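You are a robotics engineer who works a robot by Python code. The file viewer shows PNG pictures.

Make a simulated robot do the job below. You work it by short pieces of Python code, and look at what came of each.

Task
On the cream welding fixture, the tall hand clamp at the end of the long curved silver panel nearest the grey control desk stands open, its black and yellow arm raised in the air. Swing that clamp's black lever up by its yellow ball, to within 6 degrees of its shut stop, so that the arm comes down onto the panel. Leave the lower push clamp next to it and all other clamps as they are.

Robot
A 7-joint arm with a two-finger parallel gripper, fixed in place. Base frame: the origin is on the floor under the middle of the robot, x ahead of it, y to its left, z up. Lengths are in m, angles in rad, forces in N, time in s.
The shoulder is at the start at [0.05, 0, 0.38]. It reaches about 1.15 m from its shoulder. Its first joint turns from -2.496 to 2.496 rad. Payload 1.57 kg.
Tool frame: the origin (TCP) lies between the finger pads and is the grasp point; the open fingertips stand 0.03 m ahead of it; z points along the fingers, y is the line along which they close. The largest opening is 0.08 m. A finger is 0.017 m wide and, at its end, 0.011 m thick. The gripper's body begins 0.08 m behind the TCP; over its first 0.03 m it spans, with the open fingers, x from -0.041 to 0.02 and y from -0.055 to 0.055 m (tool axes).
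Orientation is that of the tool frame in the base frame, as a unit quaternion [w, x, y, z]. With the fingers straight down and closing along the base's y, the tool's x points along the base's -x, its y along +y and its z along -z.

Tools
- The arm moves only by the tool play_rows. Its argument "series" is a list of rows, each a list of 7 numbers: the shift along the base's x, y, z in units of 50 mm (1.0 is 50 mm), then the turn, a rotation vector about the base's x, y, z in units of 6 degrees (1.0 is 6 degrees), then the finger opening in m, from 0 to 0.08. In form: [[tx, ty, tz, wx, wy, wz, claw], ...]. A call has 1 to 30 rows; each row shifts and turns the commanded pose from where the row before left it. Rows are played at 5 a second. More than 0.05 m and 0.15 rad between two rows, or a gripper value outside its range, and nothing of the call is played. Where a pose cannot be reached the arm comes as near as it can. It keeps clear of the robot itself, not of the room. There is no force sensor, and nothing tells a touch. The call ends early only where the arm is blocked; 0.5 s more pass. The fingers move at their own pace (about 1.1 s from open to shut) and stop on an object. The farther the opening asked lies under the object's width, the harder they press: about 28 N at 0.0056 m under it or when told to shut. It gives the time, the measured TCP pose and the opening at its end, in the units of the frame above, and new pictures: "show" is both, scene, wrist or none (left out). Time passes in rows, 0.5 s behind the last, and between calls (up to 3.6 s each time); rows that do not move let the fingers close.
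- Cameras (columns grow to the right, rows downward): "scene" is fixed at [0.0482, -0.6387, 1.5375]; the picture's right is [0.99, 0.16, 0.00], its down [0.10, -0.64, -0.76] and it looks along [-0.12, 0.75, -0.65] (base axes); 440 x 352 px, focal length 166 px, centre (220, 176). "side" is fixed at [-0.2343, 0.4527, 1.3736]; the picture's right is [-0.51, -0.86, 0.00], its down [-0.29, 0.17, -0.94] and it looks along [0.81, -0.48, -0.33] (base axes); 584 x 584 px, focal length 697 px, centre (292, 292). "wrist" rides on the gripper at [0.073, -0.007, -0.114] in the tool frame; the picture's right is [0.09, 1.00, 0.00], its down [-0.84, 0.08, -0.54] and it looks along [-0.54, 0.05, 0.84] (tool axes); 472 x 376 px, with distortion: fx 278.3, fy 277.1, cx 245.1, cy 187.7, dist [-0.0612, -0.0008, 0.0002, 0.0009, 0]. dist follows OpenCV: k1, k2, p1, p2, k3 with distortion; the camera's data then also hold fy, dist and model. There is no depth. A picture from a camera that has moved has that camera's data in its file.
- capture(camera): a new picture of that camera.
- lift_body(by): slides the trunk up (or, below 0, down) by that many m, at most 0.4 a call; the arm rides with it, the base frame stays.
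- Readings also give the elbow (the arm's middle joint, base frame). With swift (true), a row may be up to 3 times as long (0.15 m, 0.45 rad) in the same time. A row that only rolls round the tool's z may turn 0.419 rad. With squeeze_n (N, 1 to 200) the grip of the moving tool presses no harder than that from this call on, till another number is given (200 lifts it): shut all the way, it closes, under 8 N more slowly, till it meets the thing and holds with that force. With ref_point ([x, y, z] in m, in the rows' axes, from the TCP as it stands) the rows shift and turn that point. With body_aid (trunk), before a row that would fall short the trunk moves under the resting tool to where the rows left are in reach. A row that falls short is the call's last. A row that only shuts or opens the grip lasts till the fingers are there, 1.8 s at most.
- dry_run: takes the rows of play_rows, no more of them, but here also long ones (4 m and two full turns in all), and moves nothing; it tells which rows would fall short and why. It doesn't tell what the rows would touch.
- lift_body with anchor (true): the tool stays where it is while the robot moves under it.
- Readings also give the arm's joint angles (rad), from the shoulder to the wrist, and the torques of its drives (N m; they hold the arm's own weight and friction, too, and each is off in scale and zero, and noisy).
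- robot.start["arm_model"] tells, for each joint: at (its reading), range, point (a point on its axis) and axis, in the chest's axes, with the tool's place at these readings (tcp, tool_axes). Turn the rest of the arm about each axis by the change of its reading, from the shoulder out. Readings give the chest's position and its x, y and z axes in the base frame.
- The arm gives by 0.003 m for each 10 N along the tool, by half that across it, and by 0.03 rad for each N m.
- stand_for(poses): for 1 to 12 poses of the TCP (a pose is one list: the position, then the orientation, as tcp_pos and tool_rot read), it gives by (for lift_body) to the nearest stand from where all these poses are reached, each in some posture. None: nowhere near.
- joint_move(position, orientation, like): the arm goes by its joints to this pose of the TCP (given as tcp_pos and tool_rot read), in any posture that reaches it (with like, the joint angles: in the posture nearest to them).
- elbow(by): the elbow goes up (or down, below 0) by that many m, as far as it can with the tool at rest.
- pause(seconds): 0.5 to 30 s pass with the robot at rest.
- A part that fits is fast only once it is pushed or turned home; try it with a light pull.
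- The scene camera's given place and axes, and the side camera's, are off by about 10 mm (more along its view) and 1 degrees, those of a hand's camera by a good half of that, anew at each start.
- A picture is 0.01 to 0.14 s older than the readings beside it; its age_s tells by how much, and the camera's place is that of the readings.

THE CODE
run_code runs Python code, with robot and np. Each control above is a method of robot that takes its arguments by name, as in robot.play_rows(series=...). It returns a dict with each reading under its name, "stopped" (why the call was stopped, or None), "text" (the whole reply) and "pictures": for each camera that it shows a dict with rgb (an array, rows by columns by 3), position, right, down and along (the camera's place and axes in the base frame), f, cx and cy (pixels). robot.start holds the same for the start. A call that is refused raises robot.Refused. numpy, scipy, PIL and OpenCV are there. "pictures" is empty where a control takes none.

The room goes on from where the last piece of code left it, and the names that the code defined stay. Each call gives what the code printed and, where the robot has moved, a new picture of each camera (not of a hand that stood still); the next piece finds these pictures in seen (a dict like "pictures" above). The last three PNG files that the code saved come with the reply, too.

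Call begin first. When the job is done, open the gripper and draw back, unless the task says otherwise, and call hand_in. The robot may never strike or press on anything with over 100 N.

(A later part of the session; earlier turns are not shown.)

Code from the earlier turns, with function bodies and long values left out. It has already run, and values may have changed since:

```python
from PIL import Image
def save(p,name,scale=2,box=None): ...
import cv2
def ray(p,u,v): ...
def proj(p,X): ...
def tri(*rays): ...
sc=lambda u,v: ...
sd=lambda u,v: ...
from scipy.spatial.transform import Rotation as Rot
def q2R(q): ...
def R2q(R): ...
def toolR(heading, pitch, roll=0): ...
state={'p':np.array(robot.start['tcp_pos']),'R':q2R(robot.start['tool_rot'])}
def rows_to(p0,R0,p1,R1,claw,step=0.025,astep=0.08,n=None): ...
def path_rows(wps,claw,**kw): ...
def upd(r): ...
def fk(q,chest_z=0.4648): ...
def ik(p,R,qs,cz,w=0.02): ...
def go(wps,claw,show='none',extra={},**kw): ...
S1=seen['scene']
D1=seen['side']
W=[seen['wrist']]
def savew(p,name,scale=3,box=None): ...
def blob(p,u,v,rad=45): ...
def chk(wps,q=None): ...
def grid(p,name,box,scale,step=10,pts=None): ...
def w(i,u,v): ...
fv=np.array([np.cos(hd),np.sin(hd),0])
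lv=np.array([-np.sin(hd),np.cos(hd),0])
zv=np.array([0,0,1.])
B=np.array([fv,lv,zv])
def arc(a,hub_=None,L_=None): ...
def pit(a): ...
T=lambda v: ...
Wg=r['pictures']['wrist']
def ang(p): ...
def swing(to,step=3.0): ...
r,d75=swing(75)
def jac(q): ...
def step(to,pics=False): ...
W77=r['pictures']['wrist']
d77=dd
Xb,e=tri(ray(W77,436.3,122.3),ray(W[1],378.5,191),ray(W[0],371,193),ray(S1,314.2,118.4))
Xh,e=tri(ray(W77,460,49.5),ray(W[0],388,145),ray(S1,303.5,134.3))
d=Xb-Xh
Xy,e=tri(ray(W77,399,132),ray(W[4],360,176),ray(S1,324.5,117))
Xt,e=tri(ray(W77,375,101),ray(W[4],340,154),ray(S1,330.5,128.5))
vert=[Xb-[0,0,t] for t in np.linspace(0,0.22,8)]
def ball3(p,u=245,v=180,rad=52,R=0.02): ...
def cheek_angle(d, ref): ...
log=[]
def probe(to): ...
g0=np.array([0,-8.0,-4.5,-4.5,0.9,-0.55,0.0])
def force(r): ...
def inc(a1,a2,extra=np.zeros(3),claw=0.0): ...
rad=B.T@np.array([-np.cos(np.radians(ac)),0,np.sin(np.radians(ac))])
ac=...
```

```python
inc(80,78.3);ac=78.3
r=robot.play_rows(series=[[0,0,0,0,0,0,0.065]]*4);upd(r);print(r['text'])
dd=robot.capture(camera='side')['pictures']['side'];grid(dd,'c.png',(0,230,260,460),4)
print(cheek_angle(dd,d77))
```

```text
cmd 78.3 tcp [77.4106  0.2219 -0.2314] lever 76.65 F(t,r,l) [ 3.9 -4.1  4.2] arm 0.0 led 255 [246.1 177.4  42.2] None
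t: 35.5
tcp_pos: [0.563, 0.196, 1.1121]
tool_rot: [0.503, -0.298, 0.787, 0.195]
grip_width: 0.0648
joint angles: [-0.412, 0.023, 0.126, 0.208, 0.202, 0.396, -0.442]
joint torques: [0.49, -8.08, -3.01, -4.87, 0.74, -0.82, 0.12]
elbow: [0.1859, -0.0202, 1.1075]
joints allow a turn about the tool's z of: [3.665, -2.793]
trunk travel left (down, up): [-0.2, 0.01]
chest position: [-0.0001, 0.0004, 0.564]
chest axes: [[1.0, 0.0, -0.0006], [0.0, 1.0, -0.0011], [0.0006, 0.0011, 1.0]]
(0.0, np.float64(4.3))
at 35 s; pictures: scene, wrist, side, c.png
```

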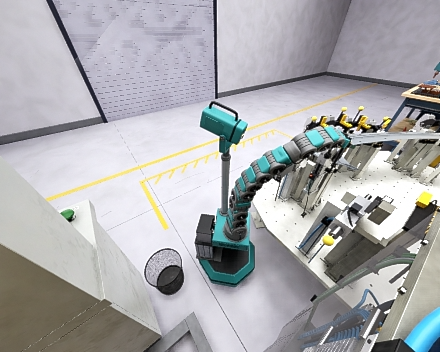

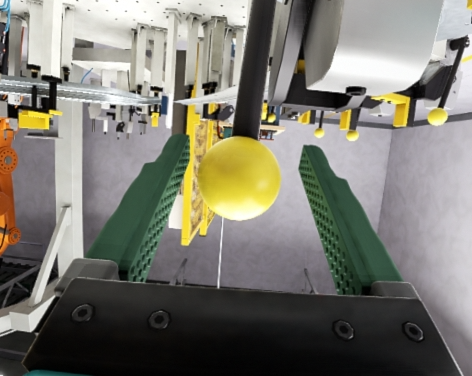

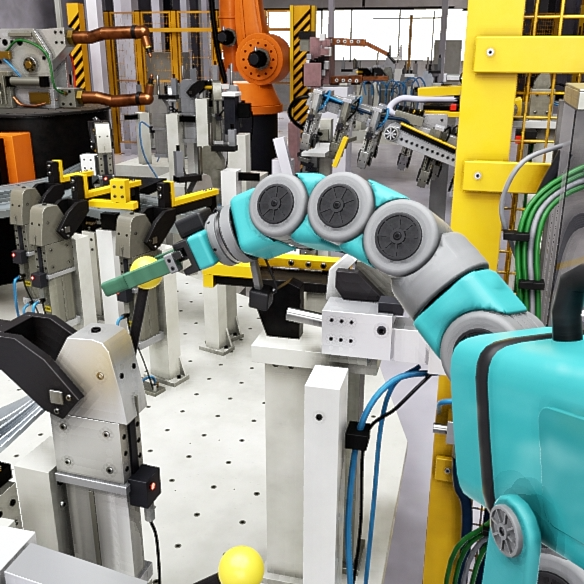

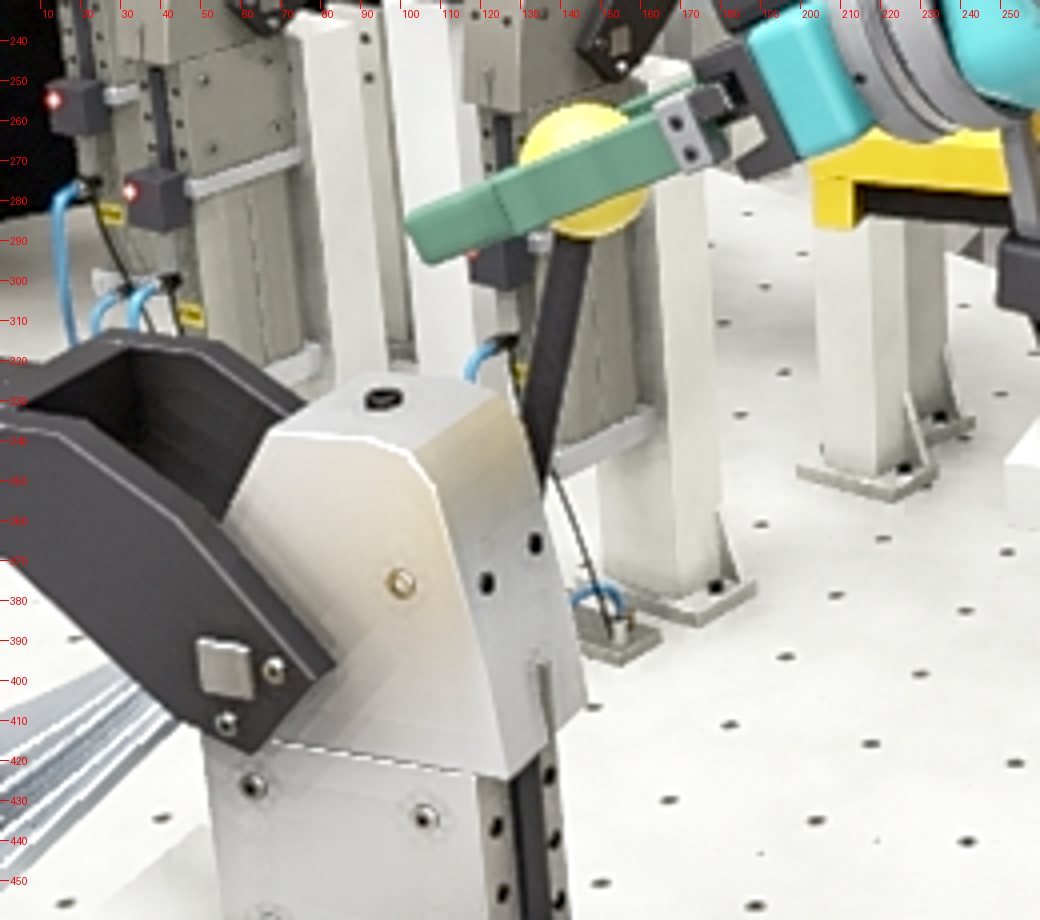

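```python
zt=state['R'].apply([0,0,1])
p1=state['p']-0.03*zt-0.002*lv
r=go([(p1,state['R'])],0.065,step=0.015)
p2=state['p']-0.08*fv+0.01*zv
wps=[(p2,state['R']),([0.49,0.04,1.10],toolR(52,31))]
chk(wps)
d=robot.dry_run(series=path_rows(wps,0.08));print(d['text'])
if 'every row' in d['text']:
    r=go(wps,0.08,show='wrist')
    r=robot.pause(seconds=3)
    Wf=robot.capture(camera='wrist')['pictures']['wrist'];df=robot.capture(camera='side')['pictures']['side'];sf=robot.capture(camera='scene')['pictures']['scene']
    Image.fromarray(Wf['rgb'][::-1,::-1]).crop((60,140,300,376)).resize((1080,1062),Image.LANCZOS).save('a.png')
    grid(df,'b.png',(0,230,300,584),3);grid(sf,'c.png',(260,95,400,255),7)
    print(cheek_angle(df,d77), blob(df,146,272,20), blob(df,241,568,26),blob(D1,241,568,26))
```

```text
t: 36.5
tcp_pos: [0.5446, 0.1777, 1.1238]
tool_rot: [0.504, -0.298, 0.787, 0.194]
grip_width: 0.0648
joint angles: [-0.4, 0.01, 0.133, 0.202, 0.194, 0.414, -0.445]
joint torques: [0.09, -8.88, -2.84, -4.94, 0.83, -0.84, 0.04]
elbow: [0.171, -0.035, 1.1084]
joints allow a turn about the tool's z of: [3.665, -2.793]
trunk travel left (down, up): [-0.2, 0.01]
chest position: [-0.0001, 0.0004, 0.5639]
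chest axes: [[1.0, 0.0, -0.0007], [0.0, 1.0, -0.001], [0.0007, 0.001, 1.0]]
[-0.3505 -0.0409  0.1569  0.2283  0.1668  0.4362 -0.467 ] 0.0 0.0 [[0.03, -0.04, 0.92], [0.11, -0.07, 1.11], [0.21, -0.07, 1.2], [0.34, -0.01, 1.22]] cam [0.389 0.03  1.115]
[-0.3025  0.0046  0.2528  0.1477  0.1854  0.5793 -0.7243] 0.0 0.0 [[0.07, -0.05, 0.91], [0.16, -0.13, 1.09], [0.25, -0.15, 1.19], [0.38, -0.11, 1.21]] cam [ 0.412 -0.071  1.096]
every row is in reach
t: 38.6
tcp_pos: [0.4891, 0.0401, 1.1007]
tool_rot: [0.443, -0.383, 0.781, 0.217]
grip_width: 0.0797
joint angles: [-0.374, -0.003, 0.269, 0.143, 0.113, 0.579, -0.712]
joint torques: [-0.03, -6.19, -6.77, -3.08, 1.29, -0.77, 0.06]
elbow: [0.161, -0.127, 1.0902]
joints allow a turn about the tool's z of: [3.84, -2.443]
trunk travel left (down, up): [-0.2, 0.01]
chest position: [-0.0002, 0.0, 0.5639]
chest axes: [[1.0, 0.0, -0.0005], [0.0, 1.0, -0.0004], [0.0005, 0.0004, 1.0]]
(0.0, np.float64(1.7)) (np.float64(146.47741273100615), np.float64(272.4466119096509), np.float64(17.607777518557306)) (np.float64(241.31163084702908), np.float64(566.2597977243995), np.float64(22.440281636885864)) (np.float64(241.31892744479495), np.float64(566.2211356466877), np.float64(22.461548691069996))
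at 42 s; pictures: scene, wrist, side, a.png, b.png, c.png
```

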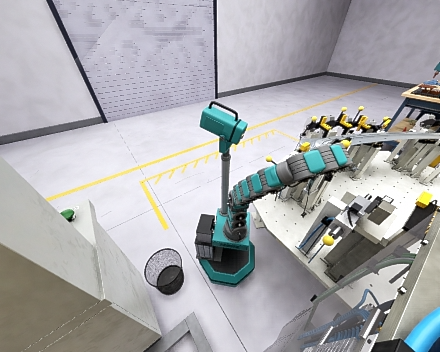

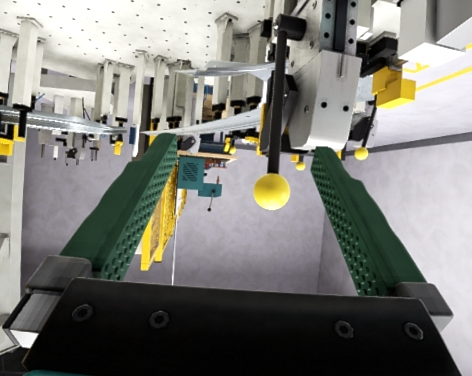

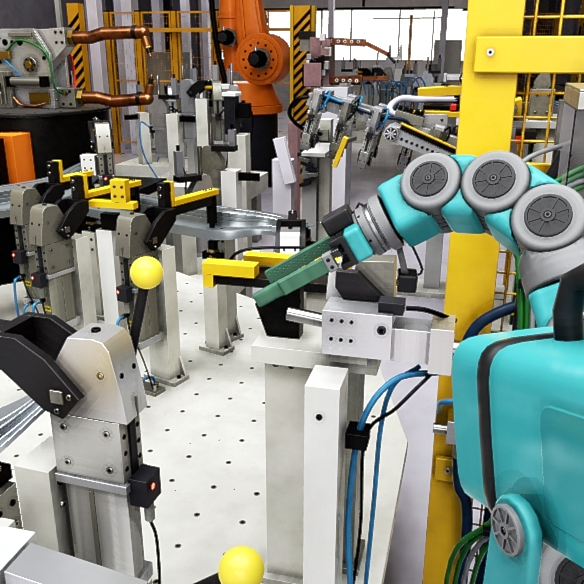

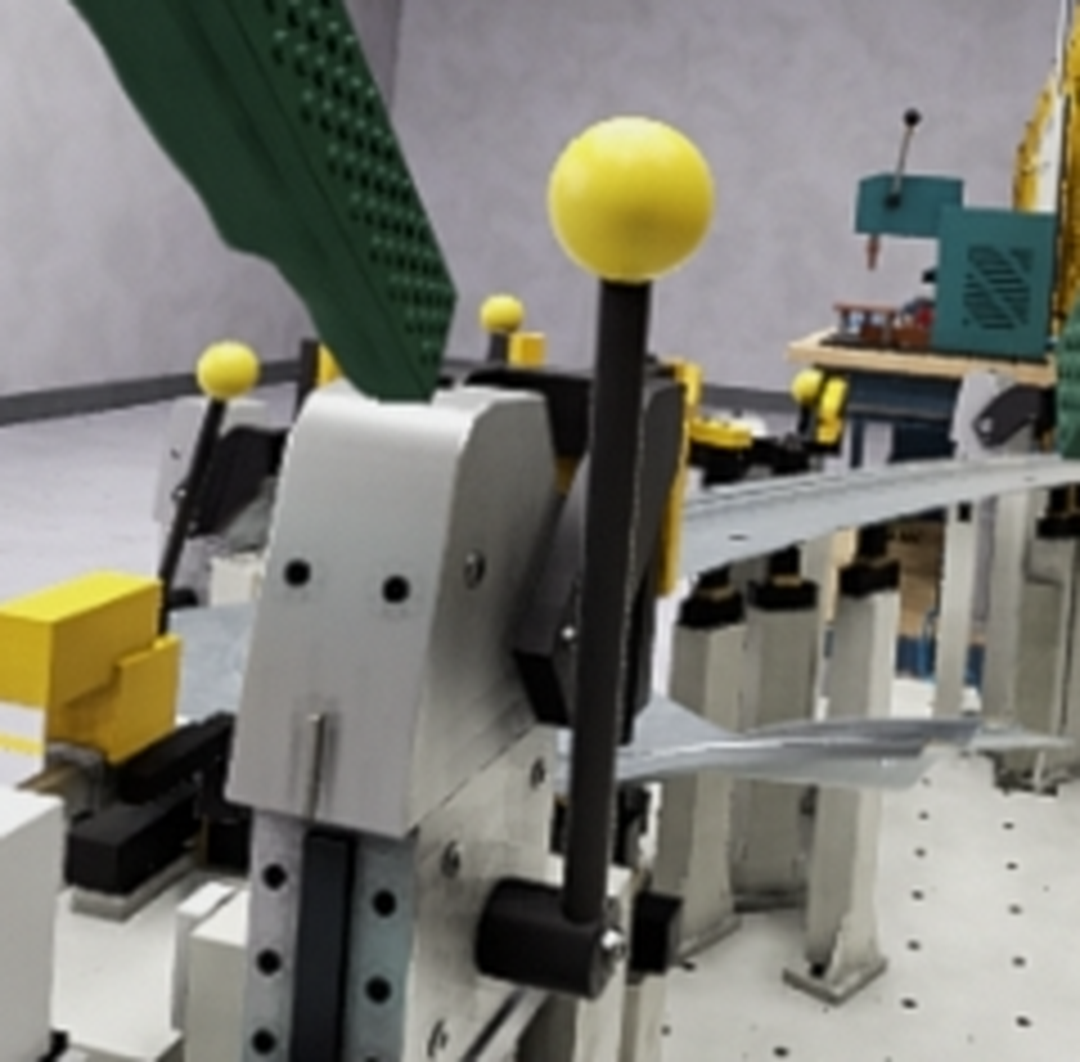

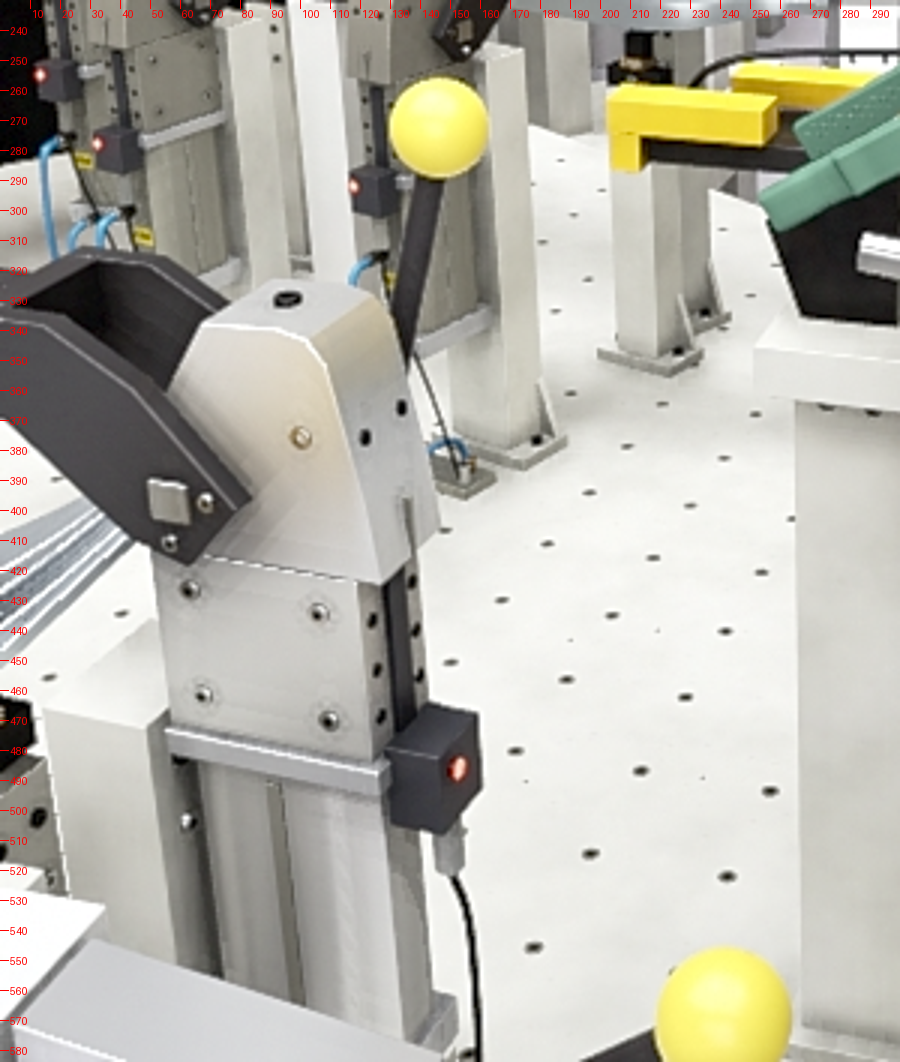

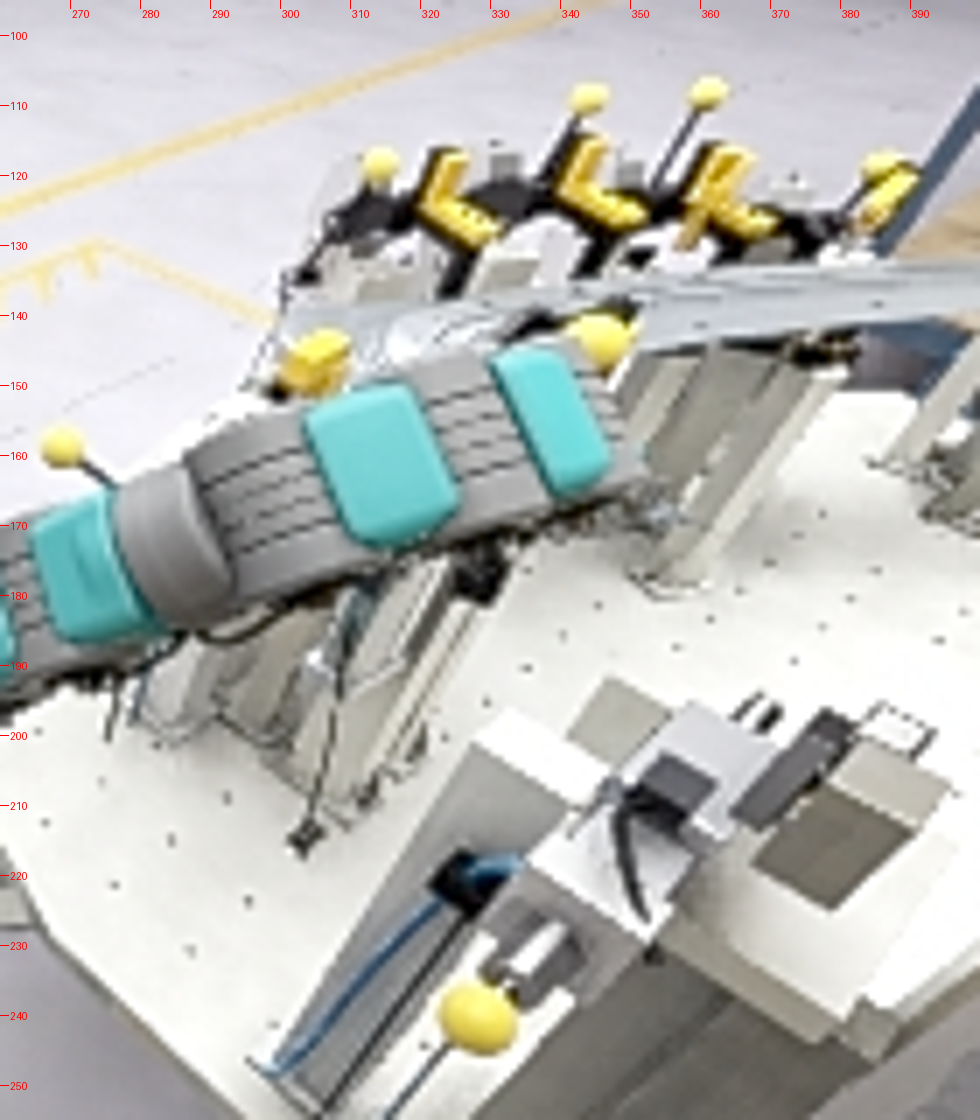

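Request:
hand_in()

```text
Handed in.
```

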